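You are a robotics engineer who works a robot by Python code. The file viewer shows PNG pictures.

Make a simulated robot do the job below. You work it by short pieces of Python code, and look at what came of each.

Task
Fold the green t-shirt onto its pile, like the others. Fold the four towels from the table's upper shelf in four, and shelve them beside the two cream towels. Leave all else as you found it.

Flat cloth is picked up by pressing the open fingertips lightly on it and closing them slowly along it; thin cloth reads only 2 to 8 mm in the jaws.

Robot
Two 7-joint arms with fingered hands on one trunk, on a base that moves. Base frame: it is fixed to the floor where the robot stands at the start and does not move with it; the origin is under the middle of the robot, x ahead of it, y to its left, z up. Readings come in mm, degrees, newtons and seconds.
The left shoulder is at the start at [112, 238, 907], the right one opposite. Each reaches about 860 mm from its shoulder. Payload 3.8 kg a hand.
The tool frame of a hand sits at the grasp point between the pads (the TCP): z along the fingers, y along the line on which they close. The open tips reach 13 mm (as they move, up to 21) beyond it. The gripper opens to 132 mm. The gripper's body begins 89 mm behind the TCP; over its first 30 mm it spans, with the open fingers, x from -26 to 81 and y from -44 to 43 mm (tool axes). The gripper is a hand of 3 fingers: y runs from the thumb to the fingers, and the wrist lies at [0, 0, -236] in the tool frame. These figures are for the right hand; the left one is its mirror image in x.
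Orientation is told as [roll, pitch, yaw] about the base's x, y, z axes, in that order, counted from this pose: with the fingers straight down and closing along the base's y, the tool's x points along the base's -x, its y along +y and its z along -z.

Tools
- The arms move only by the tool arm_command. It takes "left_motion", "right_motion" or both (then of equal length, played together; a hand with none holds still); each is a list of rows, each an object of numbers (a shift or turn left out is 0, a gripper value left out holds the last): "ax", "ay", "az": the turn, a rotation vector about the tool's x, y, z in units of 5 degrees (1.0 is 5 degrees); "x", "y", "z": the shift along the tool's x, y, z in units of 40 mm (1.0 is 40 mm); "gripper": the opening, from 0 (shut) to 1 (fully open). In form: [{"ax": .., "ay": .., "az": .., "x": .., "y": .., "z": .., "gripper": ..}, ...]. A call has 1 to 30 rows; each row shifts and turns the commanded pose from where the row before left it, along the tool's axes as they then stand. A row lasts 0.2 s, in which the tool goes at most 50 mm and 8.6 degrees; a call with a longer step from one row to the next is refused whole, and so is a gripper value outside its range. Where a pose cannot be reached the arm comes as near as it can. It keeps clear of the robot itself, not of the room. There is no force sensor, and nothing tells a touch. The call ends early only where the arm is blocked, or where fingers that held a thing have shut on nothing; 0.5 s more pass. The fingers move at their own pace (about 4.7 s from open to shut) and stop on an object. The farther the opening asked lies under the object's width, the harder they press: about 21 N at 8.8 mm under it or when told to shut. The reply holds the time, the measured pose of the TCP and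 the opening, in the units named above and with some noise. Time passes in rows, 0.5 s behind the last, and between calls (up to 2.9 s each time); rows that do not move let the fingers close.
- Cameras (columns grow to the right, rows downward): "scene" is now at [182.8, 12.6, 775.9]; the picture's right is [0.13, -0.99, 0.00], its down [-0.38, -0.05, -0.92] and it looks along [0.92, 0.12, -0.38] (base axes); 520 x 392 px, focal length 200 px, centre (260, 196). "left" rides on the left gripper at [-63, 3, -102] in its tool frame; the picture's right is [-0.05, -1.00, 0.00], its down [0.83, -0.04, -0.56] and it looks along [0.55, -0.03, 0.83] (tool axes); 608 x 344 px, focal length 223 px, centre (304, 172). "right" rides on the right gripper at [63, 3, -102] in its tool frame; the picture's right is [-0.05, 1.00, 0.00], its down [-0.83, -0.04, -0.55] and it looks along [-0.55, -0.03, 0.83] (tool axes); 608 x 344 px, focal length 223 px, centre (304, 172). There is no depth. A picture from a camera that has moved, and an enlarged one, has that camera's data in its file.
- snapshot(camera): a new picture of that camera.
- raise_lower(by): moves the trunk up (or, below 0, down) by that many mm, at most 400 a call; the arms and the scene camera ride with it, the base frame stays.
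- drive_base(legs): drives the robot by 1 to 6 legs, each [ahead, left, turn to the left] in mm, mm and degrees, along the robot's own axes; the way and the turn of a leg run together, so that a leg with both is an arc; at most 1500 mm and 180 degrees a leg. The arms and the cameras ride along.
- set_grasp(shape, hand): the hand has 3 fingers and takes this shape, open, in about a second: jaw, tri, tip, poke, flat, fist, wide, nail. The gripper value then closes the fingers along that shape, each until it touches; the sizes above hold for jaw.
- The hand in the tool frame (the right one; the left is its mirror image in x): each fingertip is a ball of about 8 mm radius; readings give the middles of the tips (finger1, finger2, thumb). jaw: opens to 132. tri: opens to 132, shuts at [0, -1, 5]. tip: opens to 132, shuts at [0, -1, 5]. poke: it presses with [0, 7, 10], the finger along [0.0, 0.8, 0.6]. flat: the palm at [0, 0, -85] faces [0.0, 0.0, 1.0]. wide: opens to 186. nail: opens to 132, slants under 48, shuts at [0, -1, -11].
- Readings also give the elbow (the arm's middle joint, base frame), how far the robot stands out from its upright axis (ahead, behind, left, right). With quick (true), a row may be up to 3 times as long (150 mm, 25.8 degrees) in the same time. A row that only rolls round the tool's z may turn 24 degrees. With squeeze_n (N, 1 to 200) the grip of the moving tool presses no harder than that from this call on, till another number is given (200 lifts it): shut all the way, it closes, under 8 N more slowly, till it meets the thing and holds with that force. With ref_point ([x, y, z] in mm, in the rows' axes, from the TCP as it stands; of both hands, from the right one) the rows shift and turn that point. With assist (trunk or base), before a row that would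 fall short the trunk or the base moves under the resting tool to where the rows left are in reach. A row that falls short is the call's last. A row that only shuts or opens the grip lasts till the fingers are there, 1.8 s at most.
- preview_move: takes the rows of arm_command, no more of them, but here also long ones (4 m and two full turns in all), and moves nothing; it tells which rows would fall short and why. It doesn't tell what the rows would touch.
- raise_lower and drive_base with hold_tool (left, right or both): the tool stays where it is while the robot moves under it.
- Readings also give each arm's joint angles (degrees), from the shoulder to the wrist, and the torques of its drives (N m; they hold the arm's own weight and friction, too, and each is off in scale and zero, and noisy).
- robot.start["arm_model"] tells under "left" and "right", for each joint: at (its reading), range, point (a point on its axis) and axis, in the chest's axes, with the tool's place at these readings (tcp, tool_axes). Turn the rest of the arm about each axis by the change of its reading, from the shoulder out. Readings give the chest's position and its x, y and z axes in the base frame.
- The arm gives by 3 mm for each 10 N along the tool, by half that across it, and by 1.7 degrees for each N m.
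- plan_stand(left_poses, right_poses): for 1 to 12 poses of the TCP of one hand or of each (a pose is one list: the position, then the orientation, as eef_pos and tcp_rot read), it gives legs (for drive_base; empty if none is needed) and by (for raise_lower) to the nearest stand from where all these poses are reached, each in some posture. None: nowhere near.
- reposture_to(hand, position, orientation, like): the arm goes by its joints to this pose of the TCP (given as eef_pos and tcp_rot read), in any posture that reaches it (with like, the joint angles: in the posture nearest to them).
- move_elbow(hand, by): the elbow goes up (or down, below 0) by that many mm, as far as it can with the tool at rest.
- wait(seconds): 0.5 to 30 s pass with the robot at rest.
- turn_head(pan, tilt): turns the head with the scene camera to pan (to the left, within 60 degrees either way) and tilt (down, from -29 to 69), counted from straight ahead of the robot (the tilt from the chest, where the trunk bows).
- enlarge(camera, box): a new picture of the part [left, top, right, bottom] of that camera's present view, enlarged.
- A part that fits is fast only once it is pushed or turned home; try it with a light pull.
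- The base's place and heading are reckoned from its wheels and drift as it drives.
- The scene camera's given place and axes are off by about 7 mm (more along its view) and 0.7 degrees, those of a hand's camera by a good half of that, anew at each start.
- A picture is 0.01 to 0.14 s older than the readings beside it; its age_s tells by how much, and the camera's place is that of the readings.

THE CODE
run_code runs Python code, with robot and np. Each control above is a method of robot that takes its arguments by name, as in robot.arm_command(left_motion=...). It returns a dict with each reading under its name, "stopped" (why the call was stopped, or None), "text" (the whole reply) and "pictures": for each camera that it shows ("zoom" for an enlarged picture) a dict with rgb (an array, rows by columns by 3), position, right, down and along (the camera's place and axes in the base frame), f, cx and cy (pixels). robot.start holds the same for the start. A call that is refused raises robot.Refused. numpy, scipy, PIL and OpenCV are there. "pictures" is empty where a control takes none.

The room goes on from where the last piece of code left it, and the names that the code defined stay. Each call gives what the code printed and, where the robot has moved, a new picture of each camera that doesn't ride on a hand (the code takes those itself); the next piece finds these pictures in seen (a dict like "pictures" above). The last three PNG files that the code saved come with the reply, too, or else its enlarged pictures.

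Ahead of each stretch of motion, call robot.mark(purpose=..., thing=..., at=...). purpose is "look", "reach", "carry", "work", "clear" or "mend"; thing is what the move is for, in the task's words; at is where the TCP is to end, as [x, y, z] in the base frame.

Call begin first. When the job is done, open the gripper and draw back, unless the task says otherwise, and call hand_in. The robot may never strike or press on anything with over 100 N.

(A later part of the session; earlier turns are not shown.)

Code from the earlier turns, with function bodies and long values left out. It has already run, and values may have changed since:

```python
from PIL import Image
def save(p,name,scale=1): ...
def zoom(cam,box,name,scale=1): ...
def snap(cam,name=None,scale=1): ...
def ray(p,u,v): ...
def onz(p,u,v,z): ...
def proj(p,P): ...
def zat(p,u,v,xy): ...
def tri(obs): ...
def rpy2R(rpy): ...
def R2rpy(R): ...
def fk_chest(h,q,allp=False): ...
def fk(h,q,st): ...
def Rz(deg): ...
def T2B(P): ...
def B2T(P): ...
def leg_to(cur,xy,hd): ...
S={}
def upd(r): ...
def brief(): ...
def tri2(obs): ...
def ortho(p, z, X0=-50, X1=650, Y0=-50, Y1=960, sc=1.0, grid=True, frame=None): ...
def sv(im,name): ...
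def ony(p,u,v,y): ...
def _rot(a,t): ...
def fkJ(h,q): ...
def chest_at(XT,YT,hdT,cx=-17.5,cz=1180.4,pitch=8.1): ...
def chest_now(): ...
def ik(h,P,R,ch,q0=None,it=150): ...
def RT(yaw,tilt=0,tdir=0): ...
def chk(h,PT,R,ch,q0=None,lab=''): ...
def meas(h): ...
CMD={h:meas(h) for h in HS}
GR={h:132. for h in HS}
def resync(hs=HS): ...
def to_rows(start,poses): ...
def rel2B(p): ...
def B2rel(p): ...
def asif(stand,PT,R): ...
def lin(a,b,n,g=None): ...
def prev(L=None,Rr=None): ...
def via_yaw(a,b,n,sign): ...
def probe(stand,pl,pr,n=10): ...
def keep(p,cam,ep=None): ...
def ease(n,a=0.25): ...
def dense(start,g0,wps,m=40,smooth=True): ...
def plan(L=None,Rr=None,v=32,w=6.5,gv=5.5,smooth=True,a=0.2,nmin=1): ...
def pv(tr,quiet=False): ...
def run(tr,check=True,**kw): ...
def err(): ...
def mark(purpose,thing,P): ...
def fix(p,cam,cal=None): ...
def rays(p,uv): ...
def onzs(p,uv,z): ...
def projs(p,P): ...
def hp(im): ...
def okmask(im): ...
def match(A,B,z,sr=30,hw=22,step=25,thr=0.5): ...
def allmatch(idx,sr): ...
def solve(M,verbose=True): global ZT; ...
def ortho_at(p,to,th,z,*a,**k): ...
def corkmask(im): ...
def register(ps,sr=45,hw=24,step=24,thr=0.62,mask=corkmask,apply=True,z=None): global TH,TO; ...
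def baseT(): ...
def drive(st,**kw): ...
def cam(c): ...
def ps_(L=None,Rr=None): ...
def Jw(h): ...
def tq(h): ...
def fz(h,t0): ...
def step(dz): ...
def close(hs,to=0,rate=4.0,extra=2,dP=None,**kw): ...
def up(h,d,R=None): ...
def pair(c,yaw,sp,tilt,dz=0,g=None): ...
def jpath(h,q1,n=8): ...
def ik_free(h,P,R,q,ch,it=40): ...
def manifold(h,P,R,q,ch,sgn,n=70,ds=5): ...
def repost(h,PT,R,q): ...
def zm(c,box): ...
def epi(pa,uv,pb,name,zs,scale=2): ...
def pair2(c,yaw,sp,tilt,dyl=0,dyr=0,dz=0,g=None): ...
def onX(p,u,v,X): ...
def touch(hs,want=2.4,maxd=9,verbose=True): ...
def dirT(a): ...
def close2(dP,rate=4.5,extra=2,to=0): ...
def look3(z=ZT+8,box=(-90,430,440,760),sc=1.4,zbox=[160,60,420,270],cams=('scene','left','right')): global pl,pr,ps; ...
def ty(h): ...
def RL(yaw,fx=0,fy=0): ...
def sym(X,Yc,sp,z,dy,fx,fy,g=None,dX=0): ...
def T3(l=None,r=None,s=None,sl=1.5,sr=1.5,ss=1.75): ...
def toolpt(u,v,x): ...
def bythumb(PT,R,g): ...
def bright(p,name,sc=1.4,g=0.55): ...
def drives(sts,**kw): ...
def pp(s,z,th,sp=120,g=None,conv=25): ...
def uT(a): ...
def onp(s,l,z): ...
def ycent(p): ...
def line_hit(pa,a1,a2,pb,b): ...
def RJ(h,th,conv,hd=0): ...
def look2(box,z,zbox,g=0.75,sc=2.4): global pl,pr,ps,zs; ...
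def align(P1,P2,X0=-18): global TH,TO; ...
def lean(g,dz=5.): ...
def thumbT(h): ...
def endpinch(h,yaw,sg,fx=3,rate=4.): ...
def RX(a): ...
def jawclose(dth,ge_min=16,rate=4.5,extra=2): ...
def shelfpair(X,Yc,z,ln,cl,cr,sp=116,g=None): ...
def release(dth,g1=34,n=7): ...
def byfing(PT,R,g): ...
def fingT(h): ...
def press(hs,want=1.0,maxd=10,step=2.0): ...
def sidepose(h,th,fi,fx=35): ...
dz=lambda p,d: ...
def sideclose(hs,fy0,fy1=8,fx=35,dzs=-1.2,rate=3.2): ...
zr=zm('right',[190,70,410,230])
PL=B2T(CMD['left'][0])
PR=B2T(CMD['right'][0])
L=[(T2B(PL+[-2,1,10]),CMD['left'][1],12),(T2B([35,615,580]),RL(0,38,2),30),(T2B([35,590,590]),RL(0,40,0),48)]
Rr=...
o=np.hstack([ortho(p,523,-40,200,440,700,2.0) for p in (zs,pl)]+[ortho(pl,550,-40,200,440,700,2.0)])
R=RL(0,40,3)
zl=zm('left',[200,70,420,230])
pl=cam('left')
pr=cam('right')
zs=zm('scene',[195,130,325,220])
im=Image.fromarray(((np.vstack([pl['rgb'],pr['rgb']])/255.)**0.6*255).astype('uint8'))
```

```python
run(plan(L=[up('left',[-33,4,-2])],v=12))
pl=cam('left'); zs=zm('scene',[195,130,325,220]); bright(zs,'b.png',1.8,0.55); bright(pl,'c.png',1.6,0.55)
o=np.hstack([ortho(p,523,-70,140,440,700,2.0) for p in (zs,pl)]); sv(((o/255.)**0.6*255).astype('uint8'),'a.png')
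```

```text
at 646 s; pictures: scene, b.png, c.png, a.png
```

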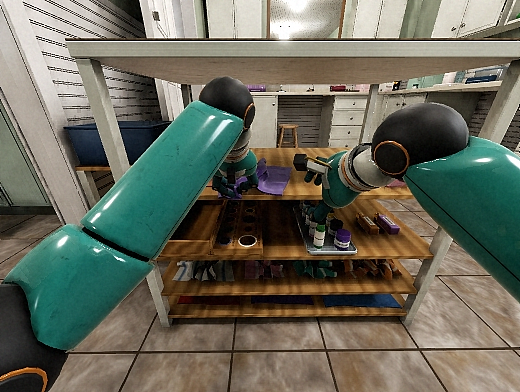

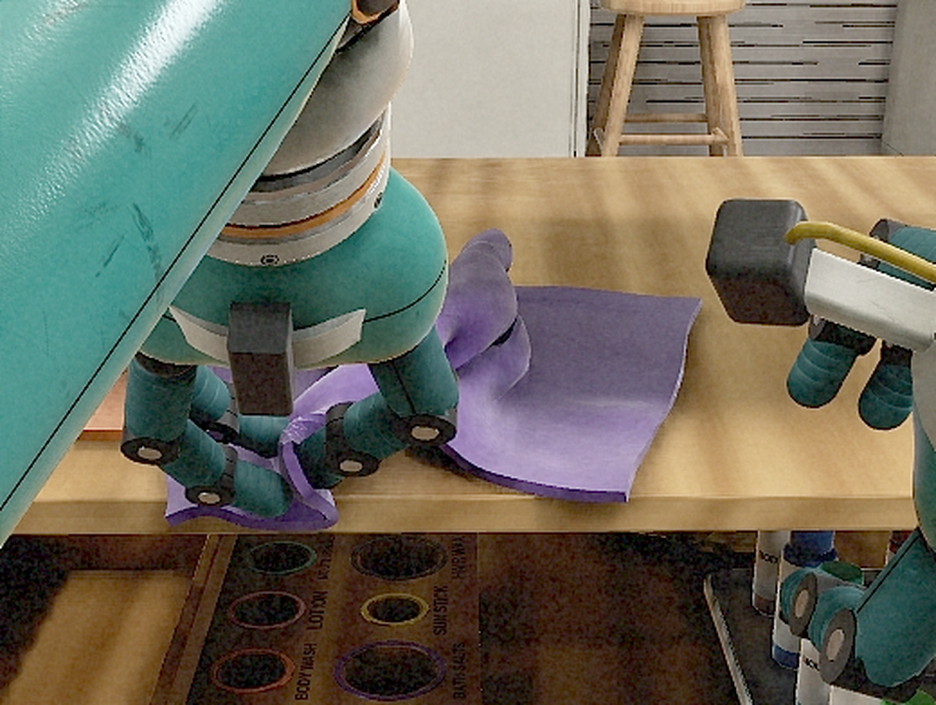

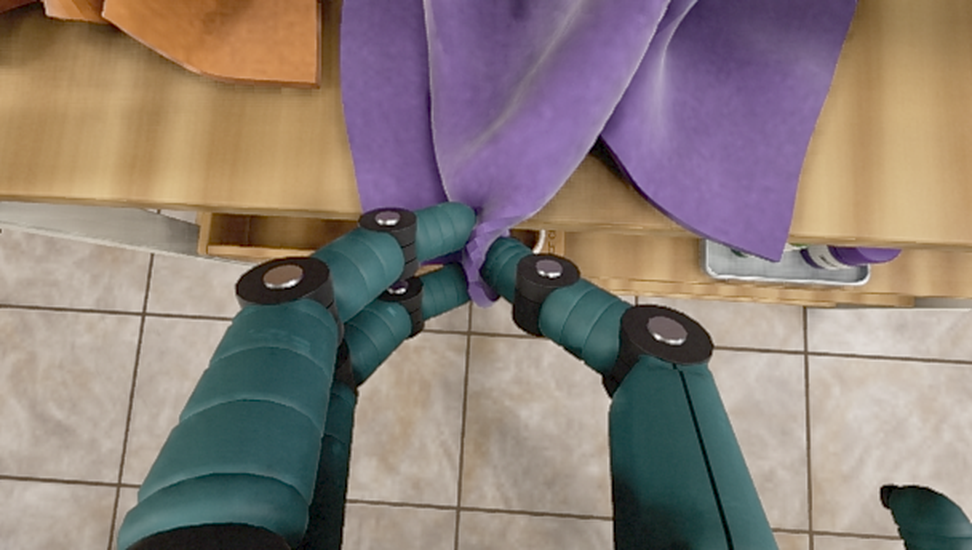

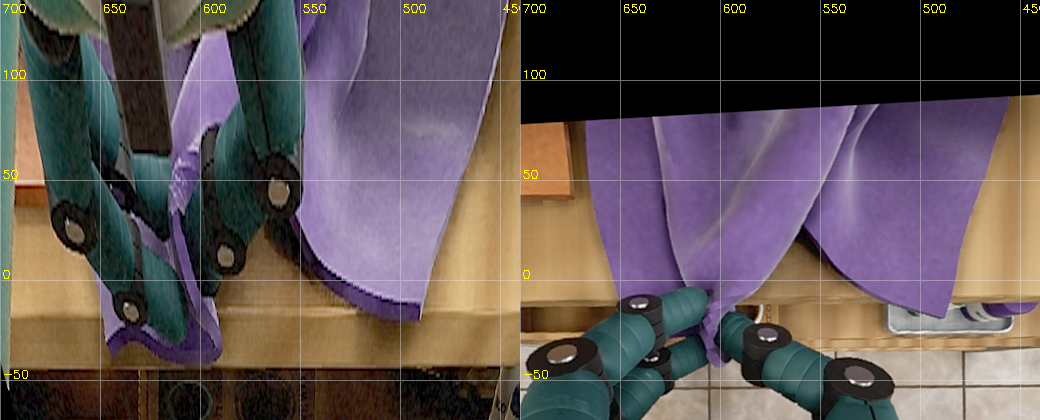

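```python
R=CMD['left'][1]; P=B2T(CMD['left'][0])
run({'left':[(T2B(P+[0,0,d]),R,g) for d,g in ((0.5,11),(2,16),(4,21),(8,26))]},check=False)
run(plan(L=[(T2B(P+[2,-4,35]),R,32),(T2B([22,540,588]),RL(0,40,0),40)],v=24))
pl=cam('left'); zs=zm('scene',[195,130,325,220]); bright(zs,'b.png',1.8,0.55); bright(pl,'c.png',1.6,0.55)
o=np.hstack([ortho(p,z,-70,160,440,700,2.0) for p,z in ((zs,523),(pl,523),(pl,545))]); sv(((o/255.)**0.6*255).astype('uint8'),'a.png')
```

```text
at 649 s; pictures: scene, b.png, c.png, a.png
```

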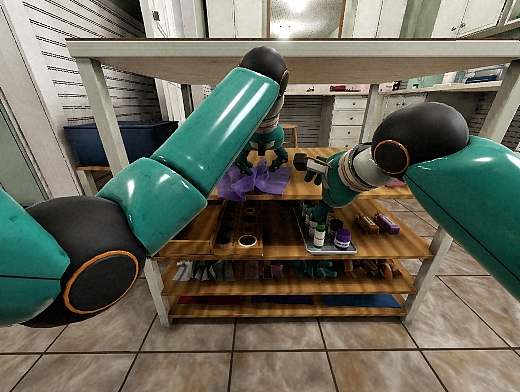

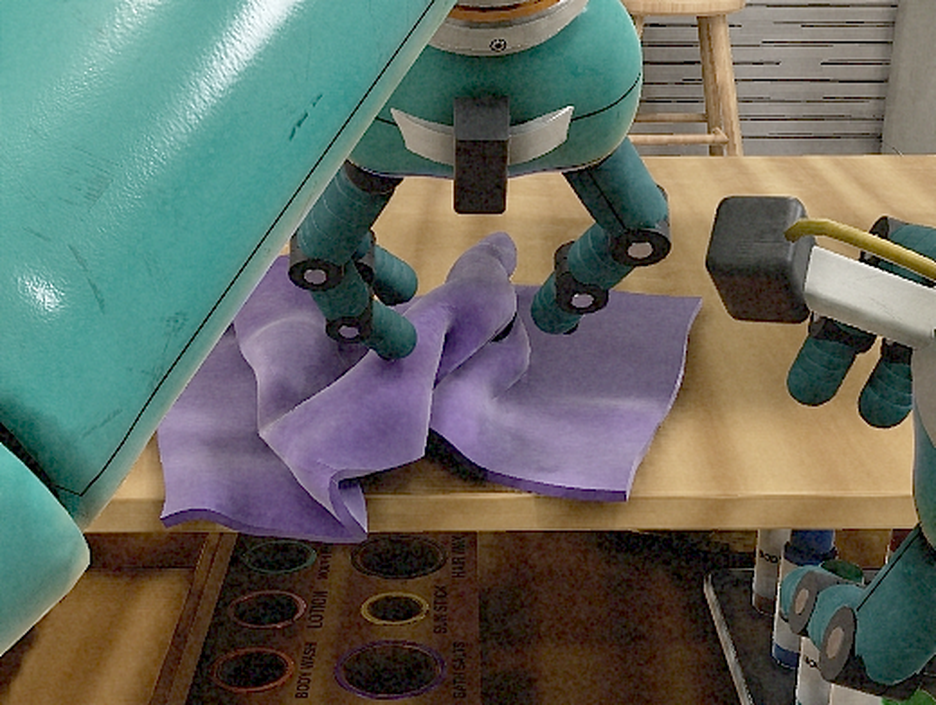

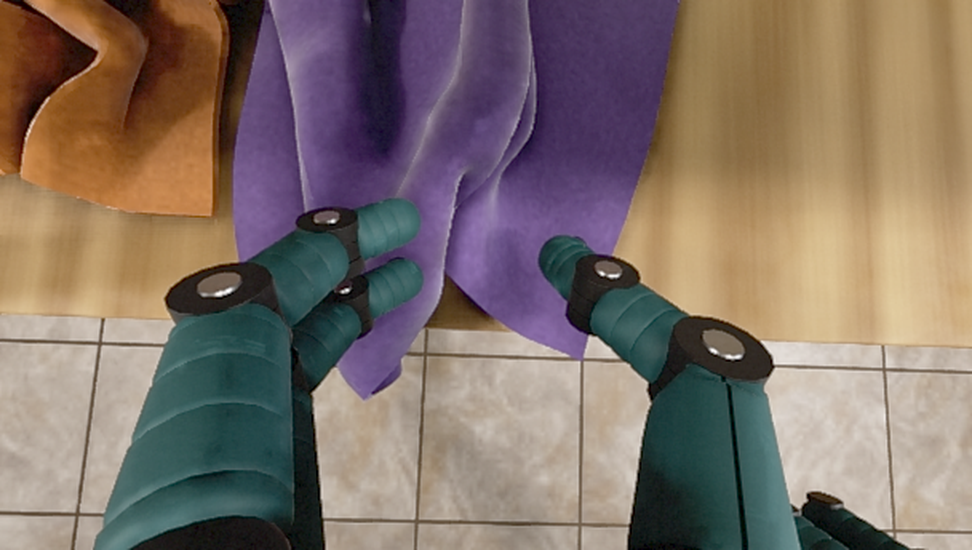

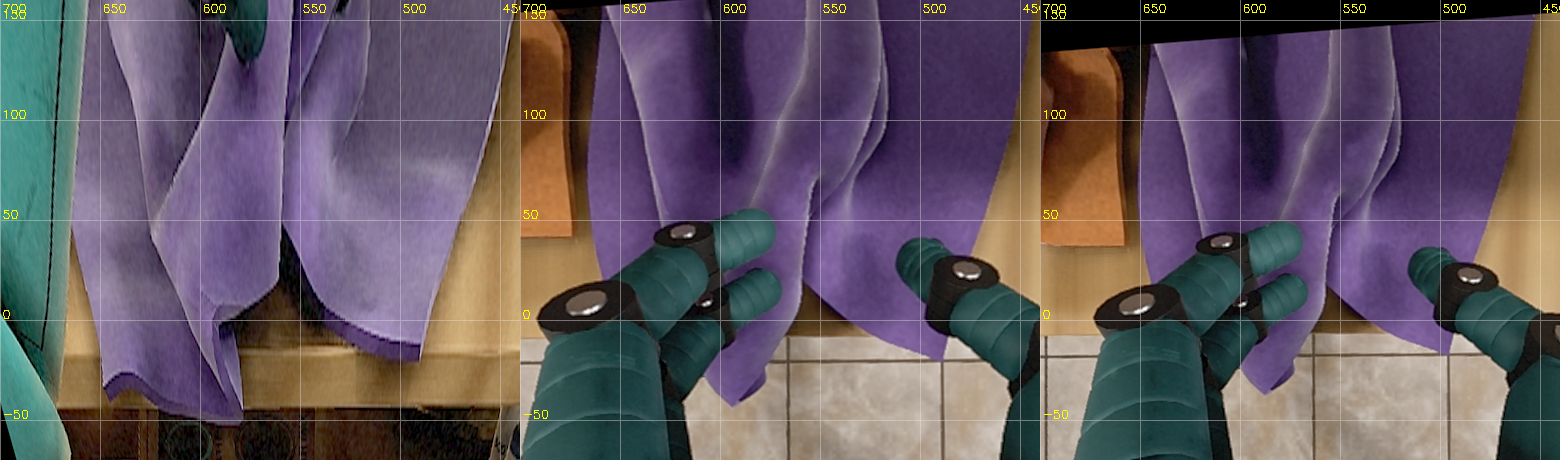

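```python
R=RL(0,40,8)
run(plan(L=[(T2B([52,545,566]),R,50),(T2B([66,543,544]),R,50)],v=18)); err()
p=thumbT('left'); print(p)
n=11
run({'left':[(T2B(B2T(CMD['left'][0])+[0,-4*min(1,(i+1)/n),-2*min(1,(i+1)/n)]),R,50*(1-min(1,(i+1)/n))) for i in range(n+2)]},check=False)
err(); print(S['left_fingertips'])
if S['left_grip_width']>3:
    run(plan(L=[up('left',[-26,-3,1])],v=10)); err()
pl=cam('left'); pr=cam('right'); zs=zm('scene',[195,130,325,220])
im=Image.fromarray(((np.vstack([pl['rgb'],pr['rgb']])/255.)**0.6*255).astype('uint8')); im.resize((im.width*3//2,im.height*3//2),Image.LANCZOS).save('c.png')
bright(zs,'b.png',1.8,0.55)
o=np.hstack([ortho(p,z,-70,160,440,700,2.0) for p,z in ((zs,523),(pl,523))]); sv(((o/255.)**0.6*255).astype('uint8'),'a.png')
```

```text
left T [ 64.6 543.6 544.3] meas-cmd [-1.4  0.6  0.3] [ 0.3 -0.2 -0.1] w 49.0 q [ 82.  -2. -12.  71. -23. -82. 122.]
right T [-86.4 440.6 558.5] meas-cmd [-1.4  0.6 -1.5] [-0.1  0.2  0.1] w 47.3 q [ 44.  19. -17. 126.  -4. -73.  45.]
[ 70.15 509.83 536.62]
left T [ 66.6 542.3 543.9] meas-cmd [0.6 3.3 1.9] [ 0.7 -0.2  0.3] w 20.1 q [ 83.  -2. -12.  70. -23. -81. 123.]
right T [-86.4 440.7 558.5] meas-cmd [-1.4  0.7 -1.5] [-0.1  0.2  0.1] w 47.3 q [ 44.  19. -17. 126.  -4. -73.  44.]
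[[-12.4, 16.0, 3.6], [11.7, 21.3, 4.9], [0.0, -10.0, -0.2]]
left T [ 42.7 536.8 545. ] meas-cmd [2.7 0.8 2. ] [ 0.2 -0.4 -0. ] w 18.0 q [ 79.  -4. -13.  76. -25. -84. 122.]
right T [-86.2 440.4 558.3] meas-cmd [-1.2  0.4 -1.7] [-0.1  0.3  0.1] w 47.3 q [ 44.  19. -17. 126.  -4. -73.  44.]
at 654 s; pictures: scene, c.png, b.png, a.png
```

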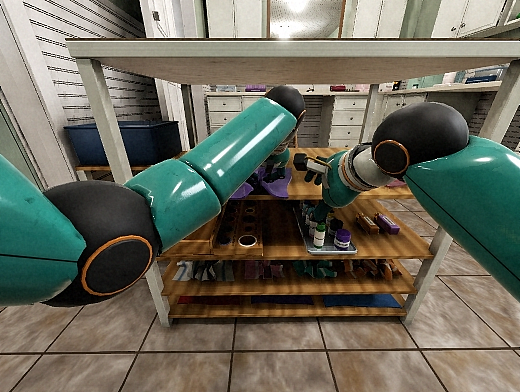

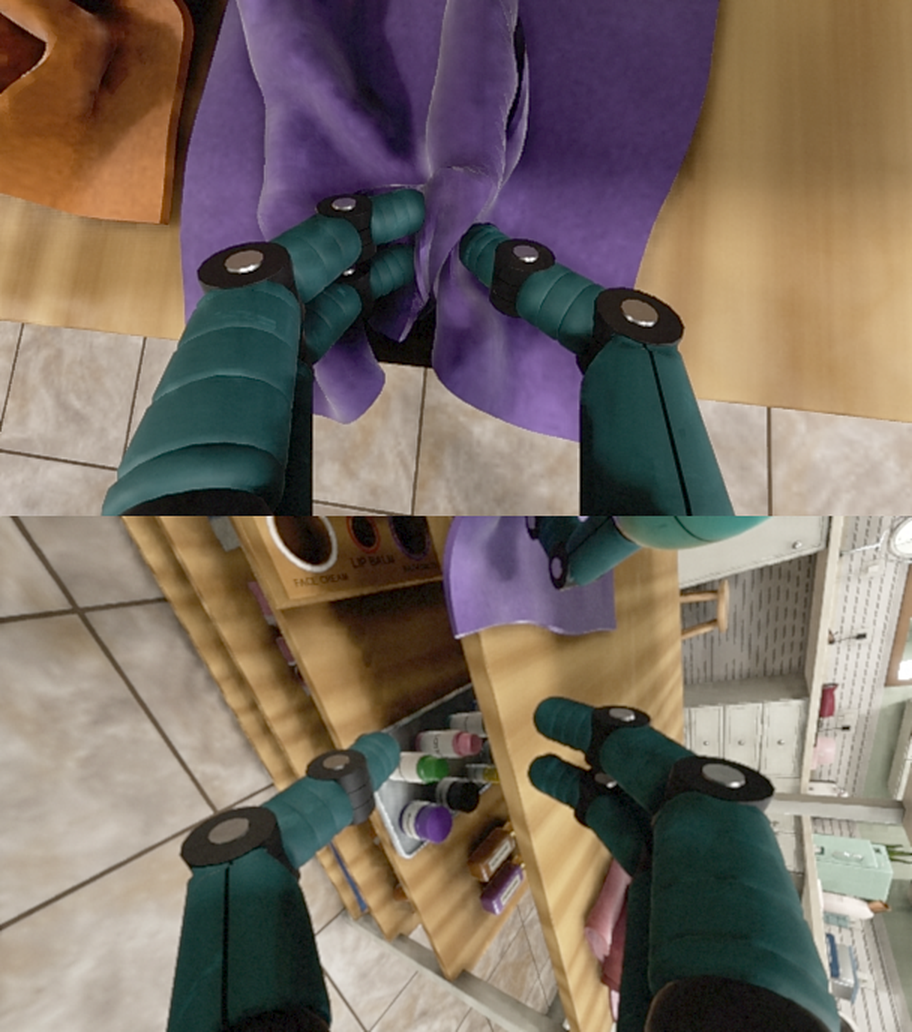

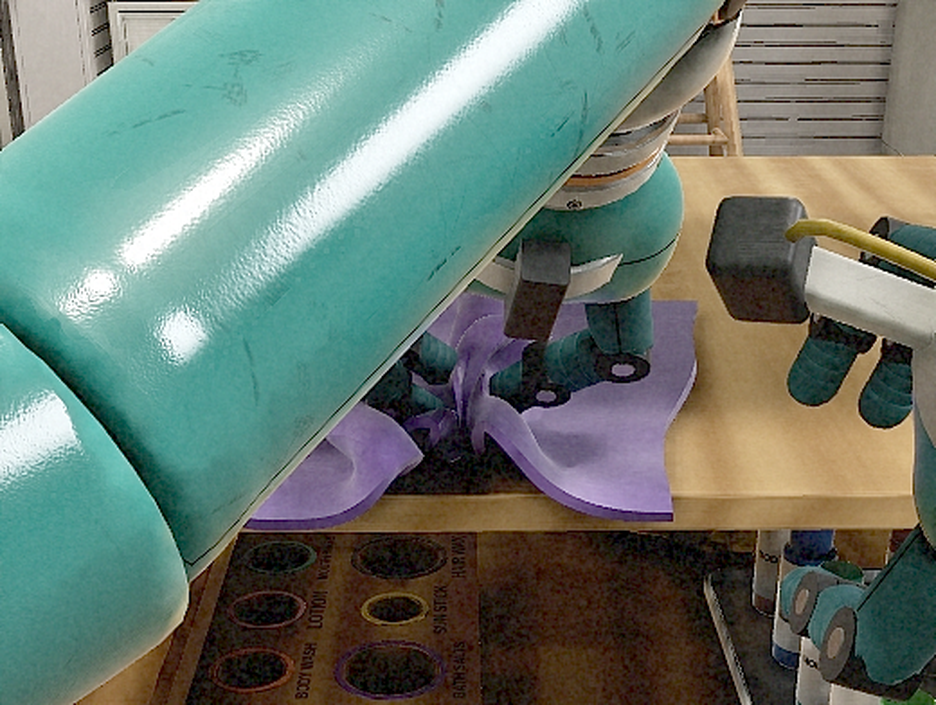

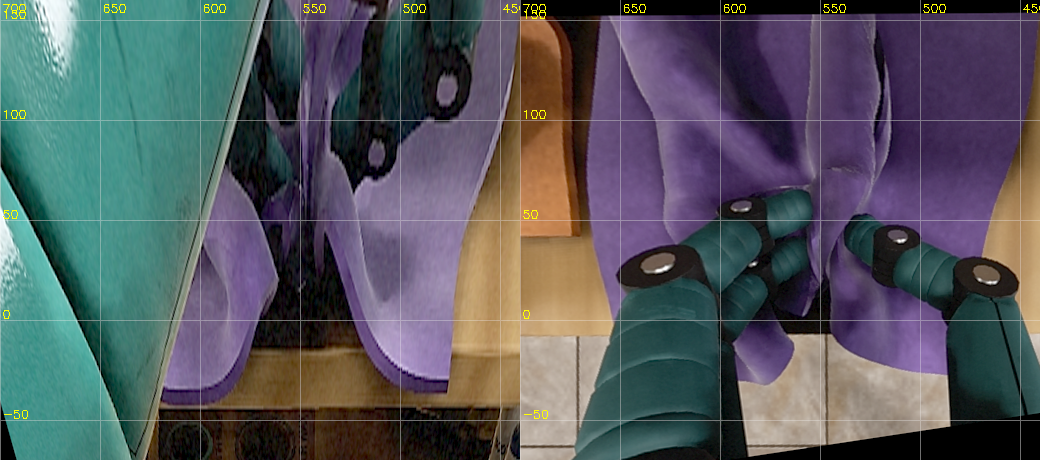

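```python
R=CMD['left'][1]; P=B2T(CMD['left'][0])
run({'left':[(T2B(P+[0,0,d]),R,g) for d,g in ((3,21),(5,26),(8,31),(12,36))]},check=False)
mark('reach','purple towel',T2B([-12,625,528]))
run(plan(L=[(T2B(P+[-10,4,42]),R,42),(T2B([-15,590,595]),RL(-5,40,0),44)],v=26))
pl=cam('left'); zs=zm('scene',[195,130,325,220]); bright(zs,'b.png',1.8,0.55); bright(pl,'c.png',1.6,0.55)
o=np.hstack([ortho(p,z,-70,130,440,700,2.6) for p,z in ((pl,523),)]); sv(((o/255.)**0.6*255).astype('uint8'),'a.png')
```

```text
at 657 s; pictures: scene, b.png, c.png, a.png
```

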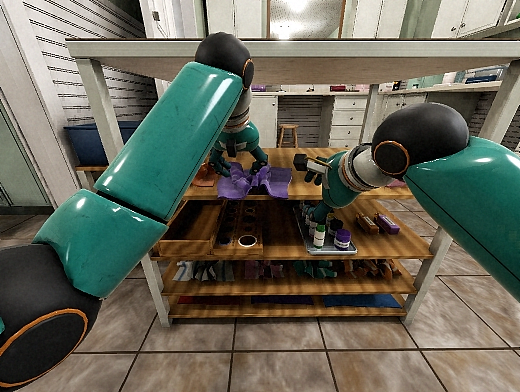

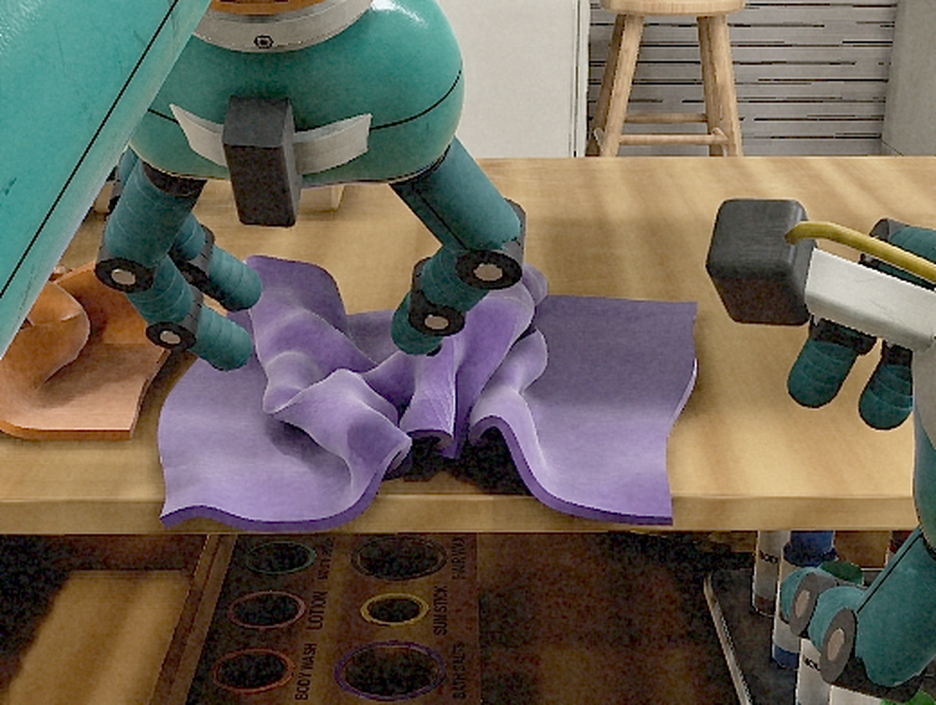

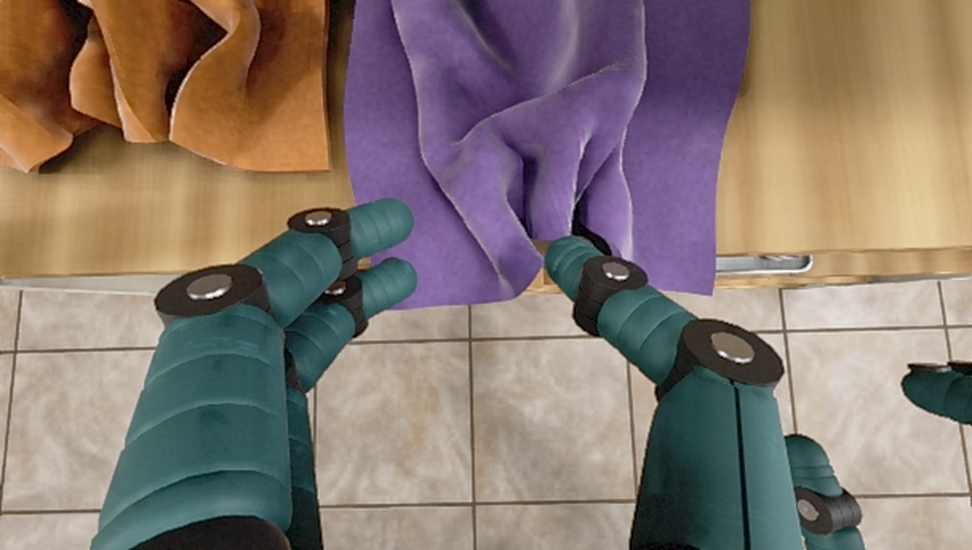

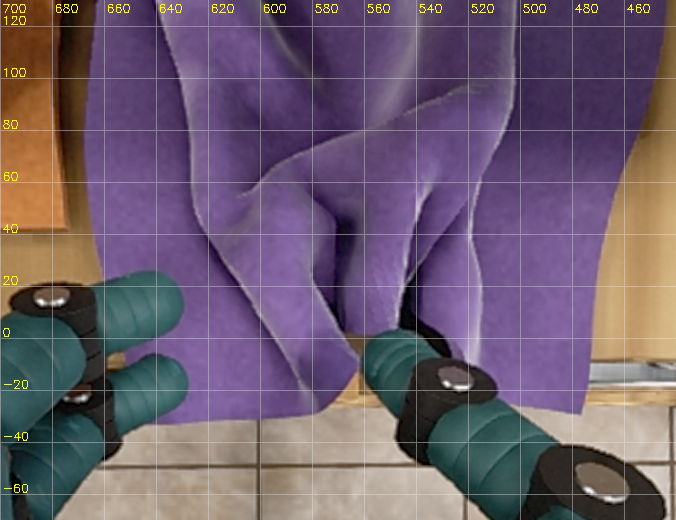

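```python
RLh=RJ('left',60,15); RRh=RJ('right',60,15)
L=[(T2B([-70,630,575]),RT(-55,50,-8),44),bythumb([-62,636,503],RLh,46),bythumb([-22,630,499],RLh,46),bythumb([-17,629,515],RLh,38)]
Rr=[(T2B([-82,452,550]),RT(-88,57,13),47),bythumb([-62,484,500],RRh,46),bythumb([-22,494,496],RRh,46),bythumb([-17.5,495,512],RRh,38)]
run(plan(L,Rr,v=26,w=7.5)); err()
zl=zm('left',[200,70,420,230]); zr=zm('right',[190,70,410,230])
im=Image.fromarray(((np.vstack([zl['rgb'],zr['rgb']])/255.)**0.6*255).astype('uint8')); im.resize((im.width*3//2,im.height*3//2),Image.LANCZOS).save('c.png')
```

```text
left T [ -7.8 626.8 538.3] meas-cmd [-1.   0.5 -2.9] [ 0.3 -0.   0. ] w 38.8 q [ 62.  41. -39. 110.  -4. -60.  55.]
right T [ -8.2 498.2 535.5] meas-cmd [-0.9  0.4 -2.7] [-0.   0.3  0. ] w 38.4 q [ 57.  22. -27. 106.  -6. -58.  34.]
at 661 s; pictures: scene, c.png
```

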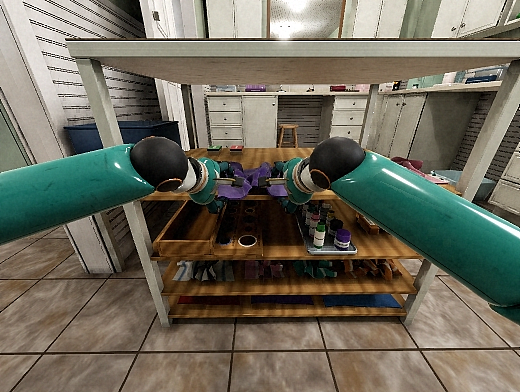

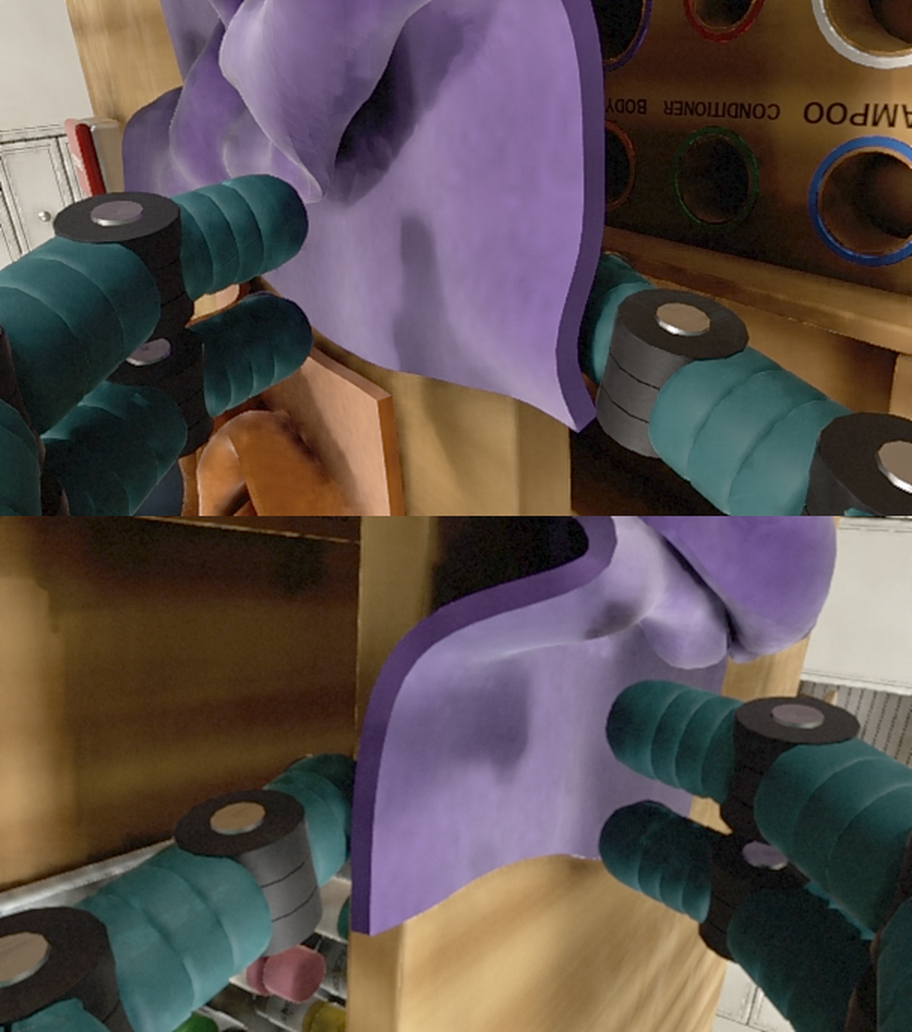

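```python
print(np.round(B2T(onz(zl,517/1.5,440/1.5,521)),1),np.round(B2T(onz(zr,405/1.5,420/1.5,517)),1), 'corners',np.round(B2T(onz(zl,590/1.5,425/1.5,521)),1),np.round(B2T(onz(zr,358/1.5,416/1.5,517)),1))
jawclose({'left':[2,0,3.5],'right':[3,0,3]},ge_min=2)
err(); print(S['left_fingertips'],S['right_fingertips'])
zl=zm('left',[200,70,420,230]); zr=zm('right',[190,70,410,230])
im=Image.fromarray(((np.vstack([zl['rgb'],zr['rgb']])/255.)**0.6*255).astype('uint8')); im.resize((im.width*3//2,im.height*3//2),Image.LANCZOS).save('c.png')
```

```text
[ -4.  663.7 521. ] [ -9.  468.7 517. ] corners [-25.  650.8 521. ] [-24.2 475.8 517. ]
left T [-14.6 629.4 527.8] meas-cmd [-1.1  0.8 -1.4] [ 0.3 -0.1  0. ] w 8.2 q [ 60.  41. -40. 110.  -5. -58.  56.]
right T [-14.  495.8 524.5] meas-cmd [-1.   0.5 -1.2] [-0.   0.1  0. ] w 10.9 q [ 55.  22. -27. 105.  -8. -57.  35.]
[[-12.1, 9.8, 3.3], [12.1, 8.9, 4.5], [-0.1, -7.6, 2.4]] [[11.7, 8.3, 2.4], [-12.2, 9.2, 2.9], [-0.4, -7.7, 1.2]]
at 664 s; pictures: scene, c.png
```

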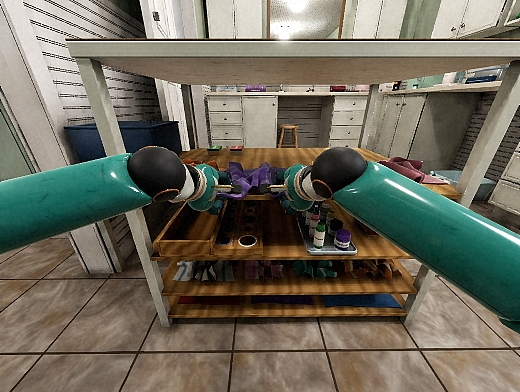

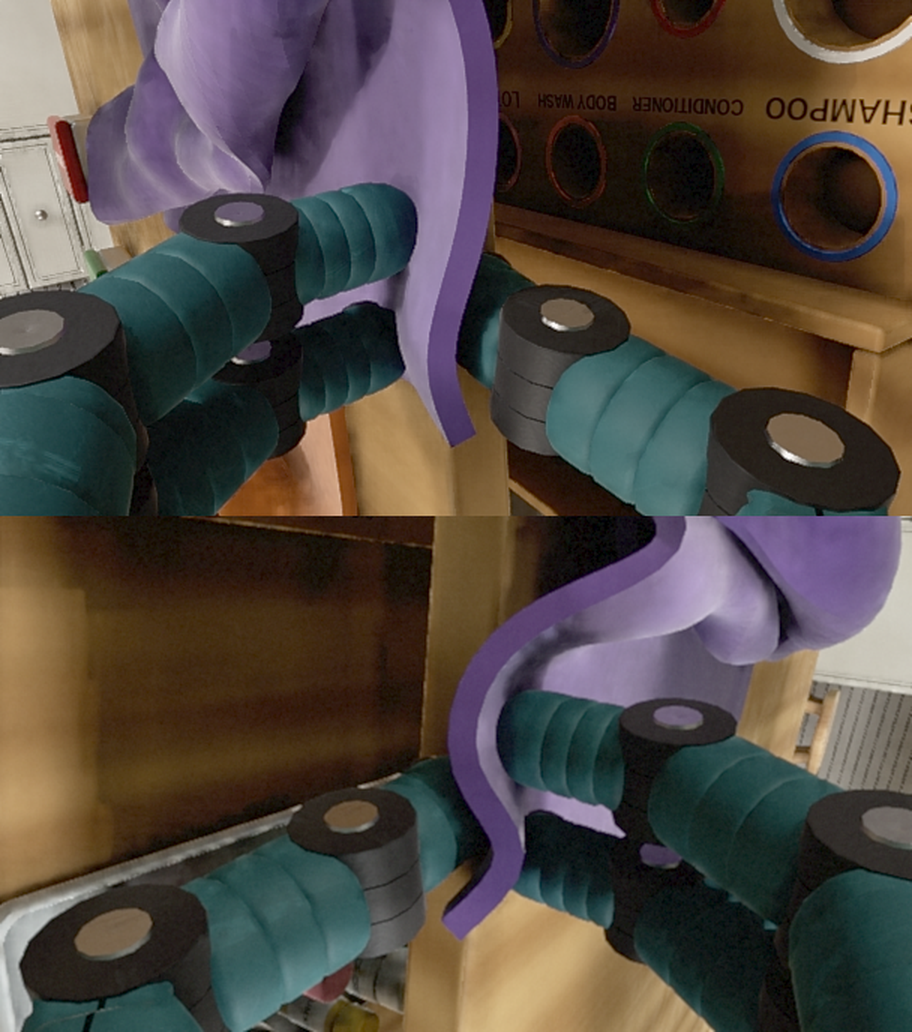

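```python
L=[(T2B([-25,629,555]),RJ('left',58,14),None),(T2B([-55,634,620]),RJ('left',55,12),None),(T2B([-70,648,690]),RJ('left',52,10),None),(T2B([-75,660,730]),RJ('left',50,10),None)]
Rr=[(T2B([-25,490,553]),RJ('right',58,14),None),(T2B([-55,440,620]),RJ('right',55,12),None),(T2B([-70,360,690]),RJ('right',52,10),None),(T2B([-75,312,730]),RJ('right',50,10),None)]
mark('carry','purple towel',Rr[-1][0])
run(plan(L,Rr,v=26)); err()
ps=cam('scene'); save(ps,'b.png',1.8)
pl=cam('left'); pr=cam('right')
im=Image.fromarray(((np.vstack([pl['rgb'],pr['rgb']])/255.)**0.6*255).astype('uint8')); im.resize((im.width*3//2,im.height*3//2),Image.LANCZOS).save('c.png')
```

```text
left T [-75.3 660.3 727.6] meas-cmd [-0.3  0.3 -2.4] [ 0.1  0.1 -0.1] w 4.1 q [  79.   44.  -24.  135.   26. -106.   51.]
right T [-75.6 312.9 728.3] meas-cmd [-0.6  0.9 -1.7] [-0.2  0.1 -0.2] w 2.4 q [  62.   41.    6.  136.   33. -103.   25.]
at 668 s; pictures: scene, b.png, c.png
```

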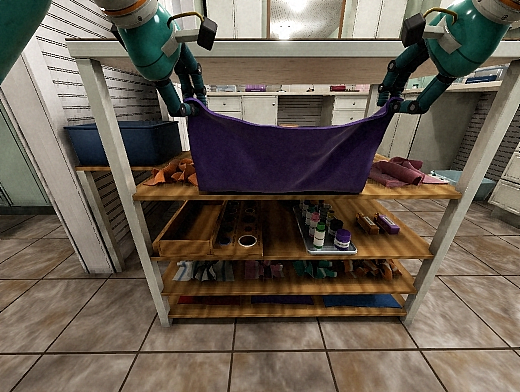

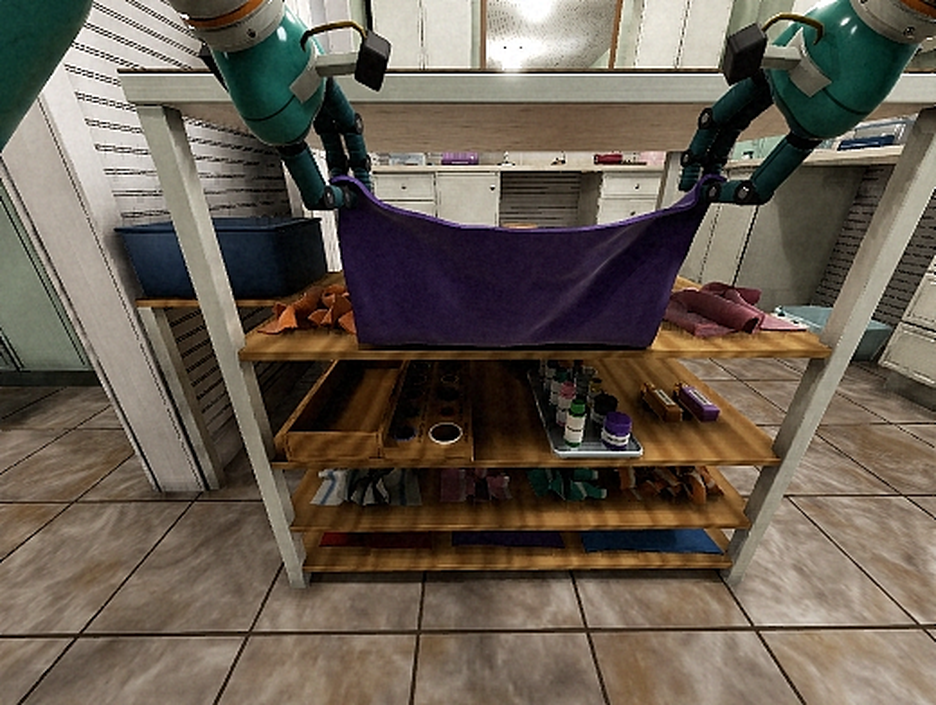

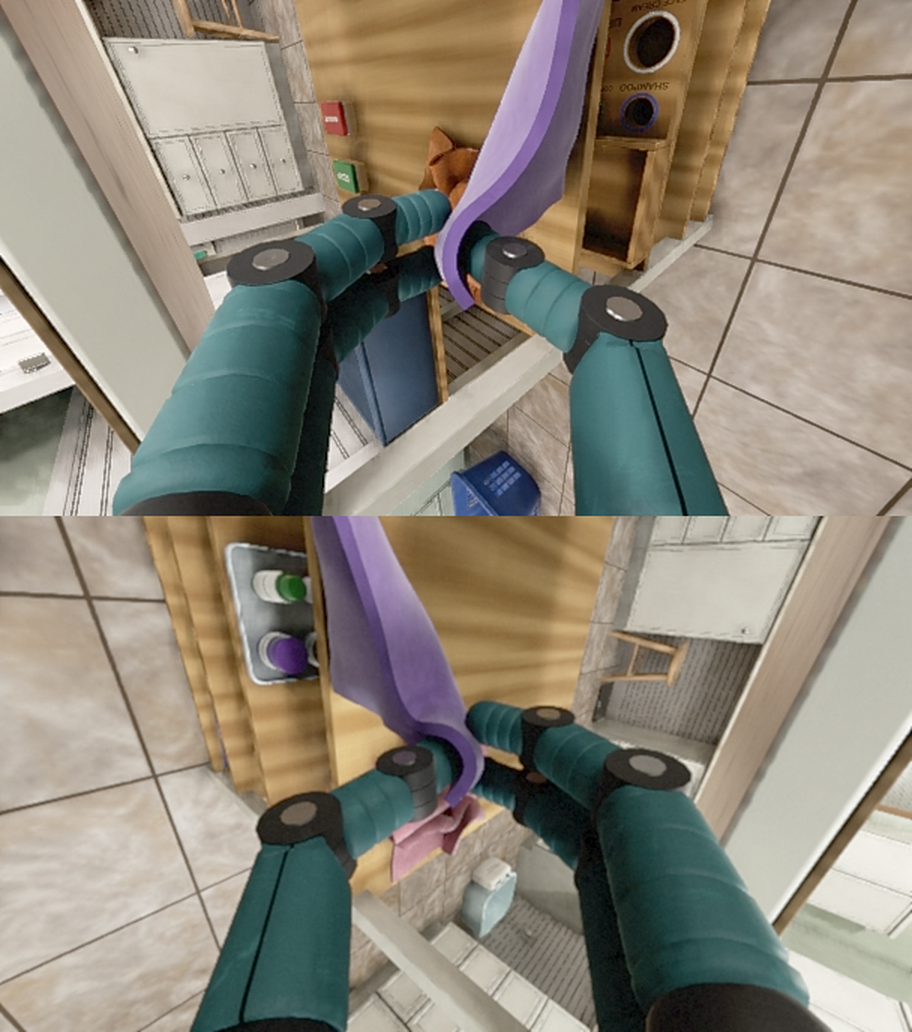

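```python
mark('carry','purple towel',T2B([-60,5,905]))
r=upd(robot.raise_lower(by=290)); resync(); print(r['stopped']); err()
PL=B2T(CMD['left'][0]); PR=B2T(CMD['right'][0])
run(plan([(T2B([-140,PL[1]+6,925]),RJ('left',48,12),None)],[(T2B([-140,PR[1]-6,925]),RJ('right',48,12),None)],v=30))
drive((-575,250,0)); err()
ps=cam('scene'); save(ps,'b.png',1.8)
pl=cam('left'); pr=cam('right')
im=Image.fromarray(((np.vstack([pl['rgb'],pr['rgb']])/255.)**0.6*255).astype('uint8')); im.resize((im.width*3//2,im.height*3//2),Image.LANCZOS).save('c.png')
o=np.hstack([ortho(p,840,-80,300,-80,200,2.0) for p in (ps,pr)]); sv(o,'a.png')
```

```text
None
left T [ -75.4  659.6 1015. ] meas-cmd [0. 0. 0.] [0. 0. 0.] w 4.1 q [ 53.  29. -23. 116.  21. -95.  38.]
right T [ -75.6  312.4 1015.5] meas-cmd [0. 0. 0.] [0. 0. 0.] w 2.4 q [ 44.  38.  -8. 116.  33. -89.  24.]
base [-580.59  247.95   -0.18] None head pan, tilt: [0.1, 24.9]
left T [-67.5 370.  927.4] meas-cmd [0. 0. 0.] [0. 0. 0.] w 4.1 q [ 37.  31. -28. 126.  14. -90.  40.]
right T [-63.4  10.3 927.2] meas-cmd [0. 0. 0.] [0. 0. 0.] w 2.4 q [ 26.  38.  -8. 126.  29. -81.  23.]
at 678 s; pictures: scene, b.png, c.png, a.png
```

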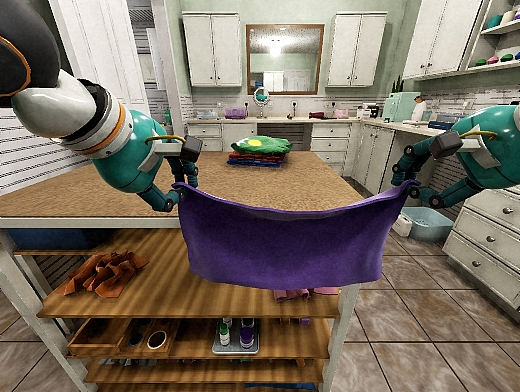

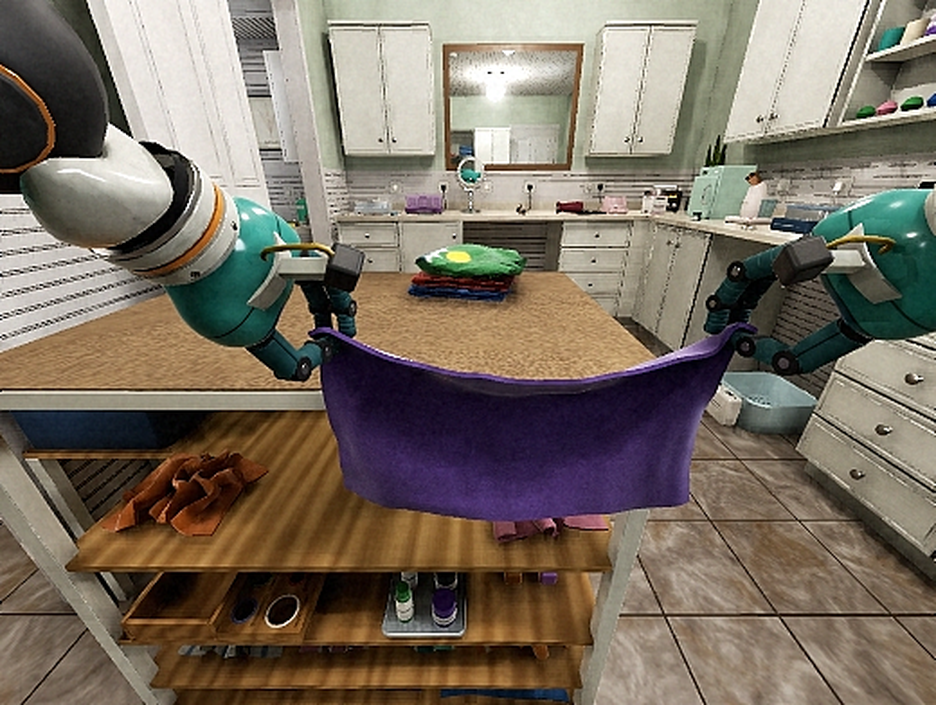

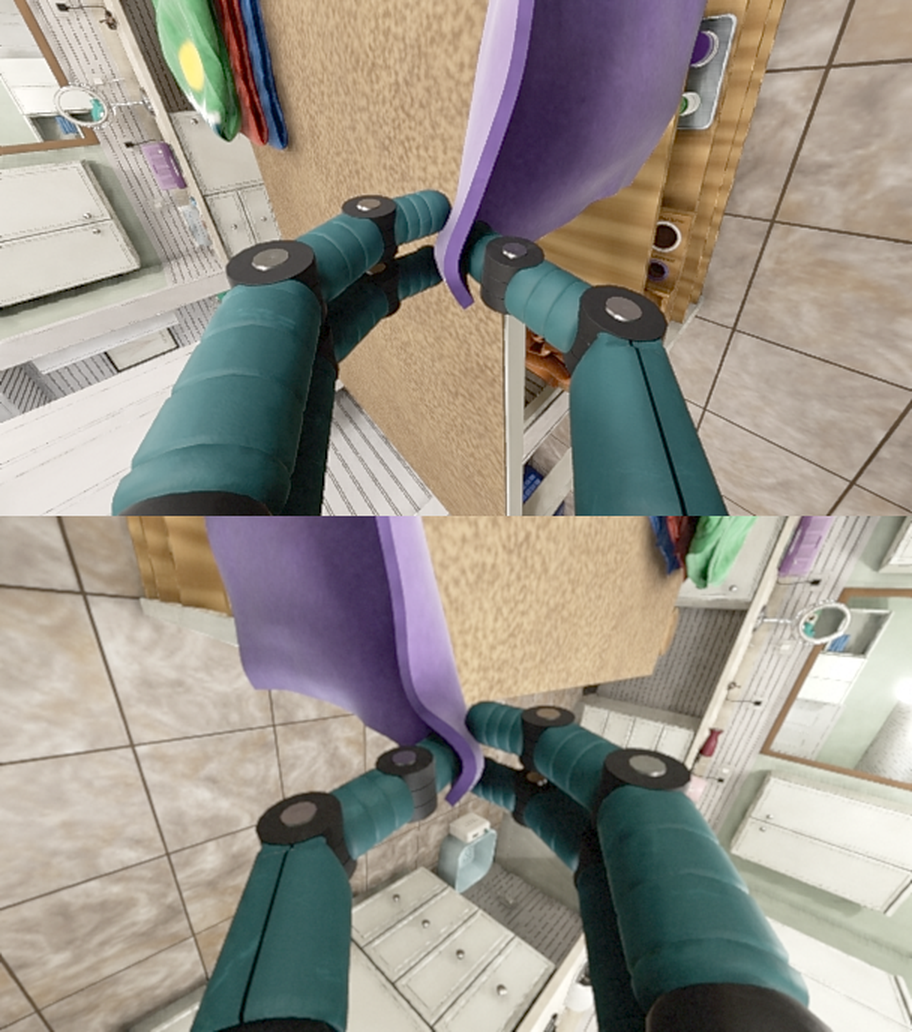

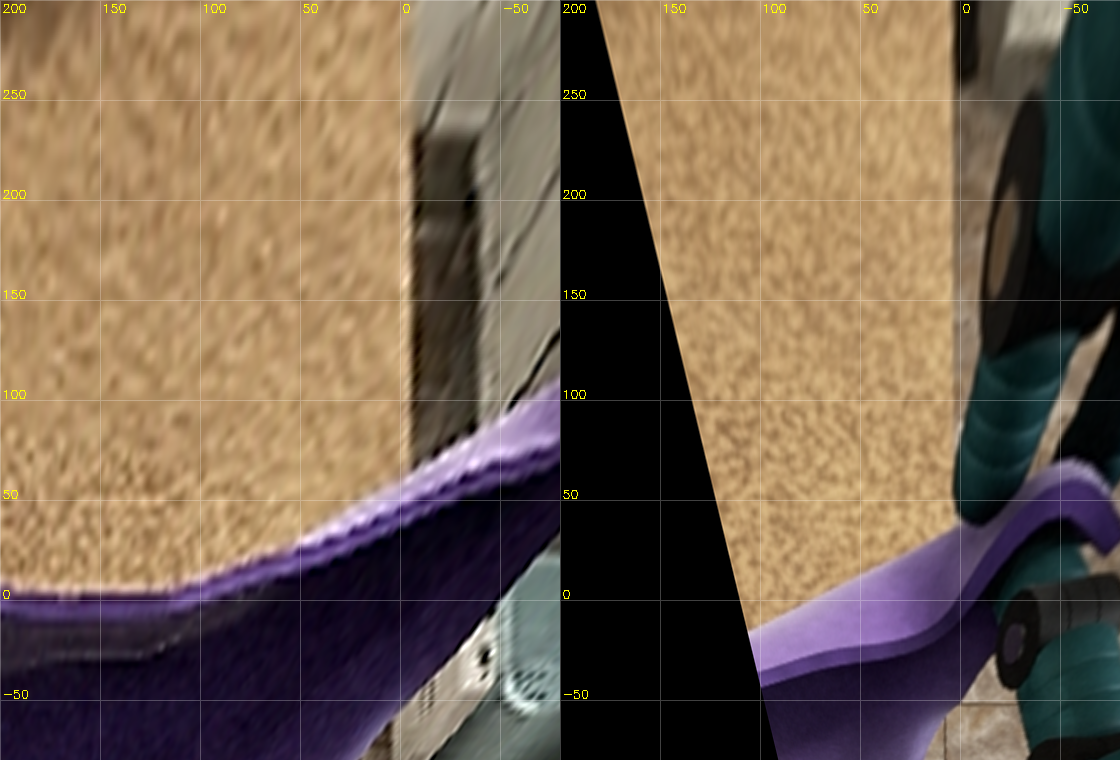

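```python
print('front edge scene',[np.round(B2T(onz(ps,u/1.8,v/1.8,840)),1) for u,v in ((20,391),(315,390))],'left cam',[np.round(B2T(onz(pl,u/1.5,v/1.5,840)),1) for u,v in ((504,340),(506,500))])
print('hang',tri2([(ps,690/1.8,503/1.8),(pr,255/1.5,172/1.5)]))
L=[(T2B([-30,368,903]),RJ('left',48,12),None),(T2B([20,368,892]),RJ('left',49,12),None),(T2B([142,368,890]),RJ('left',50,12),None)]
Rr=[(T2B([-30,0,903]),RJ('right',48,12),None),(T2B([20,0,892]),RJ('right',49,12),None),(T2B([142,0,890]),RJ('right',50,12),None)]
mark('work','purple towel',L[-1][0])
run(plan(L,Rr,v=26)); err()
look2((-90,230,-70,430),845,[150,130,430,290],sc=1.3)
```

```text
front edge scene [array([-25.3, 752.4, 840. ]), array([-21.5, 423.4, 840. ])] left cam [array([-13.4, 500.5, 840. ]), array([-15.4, 716.6, 840. ])]
hang (array([-69.63,  -1.58, 721.91]), [array([-1.8, -1. ]), array([-2.1,  2.4])])
left T [142.  368.3 890.4] meas-cmd [-0.   0.3  0.4] [ 0.1 -0.2  0.1] w 4.1 q [ 58.  23. -27.  72.  21. -58.  25.]
right T [141.8   0.9 890.1] meas-cmd [-0.2  0.9  0.1] [-0.   0.1 -0.2] w 2.4 q [ 51.  30. -14.  73.  32. -57.   7.]
at 681 s; pictures: scene, a.png, b.png, c.png
```

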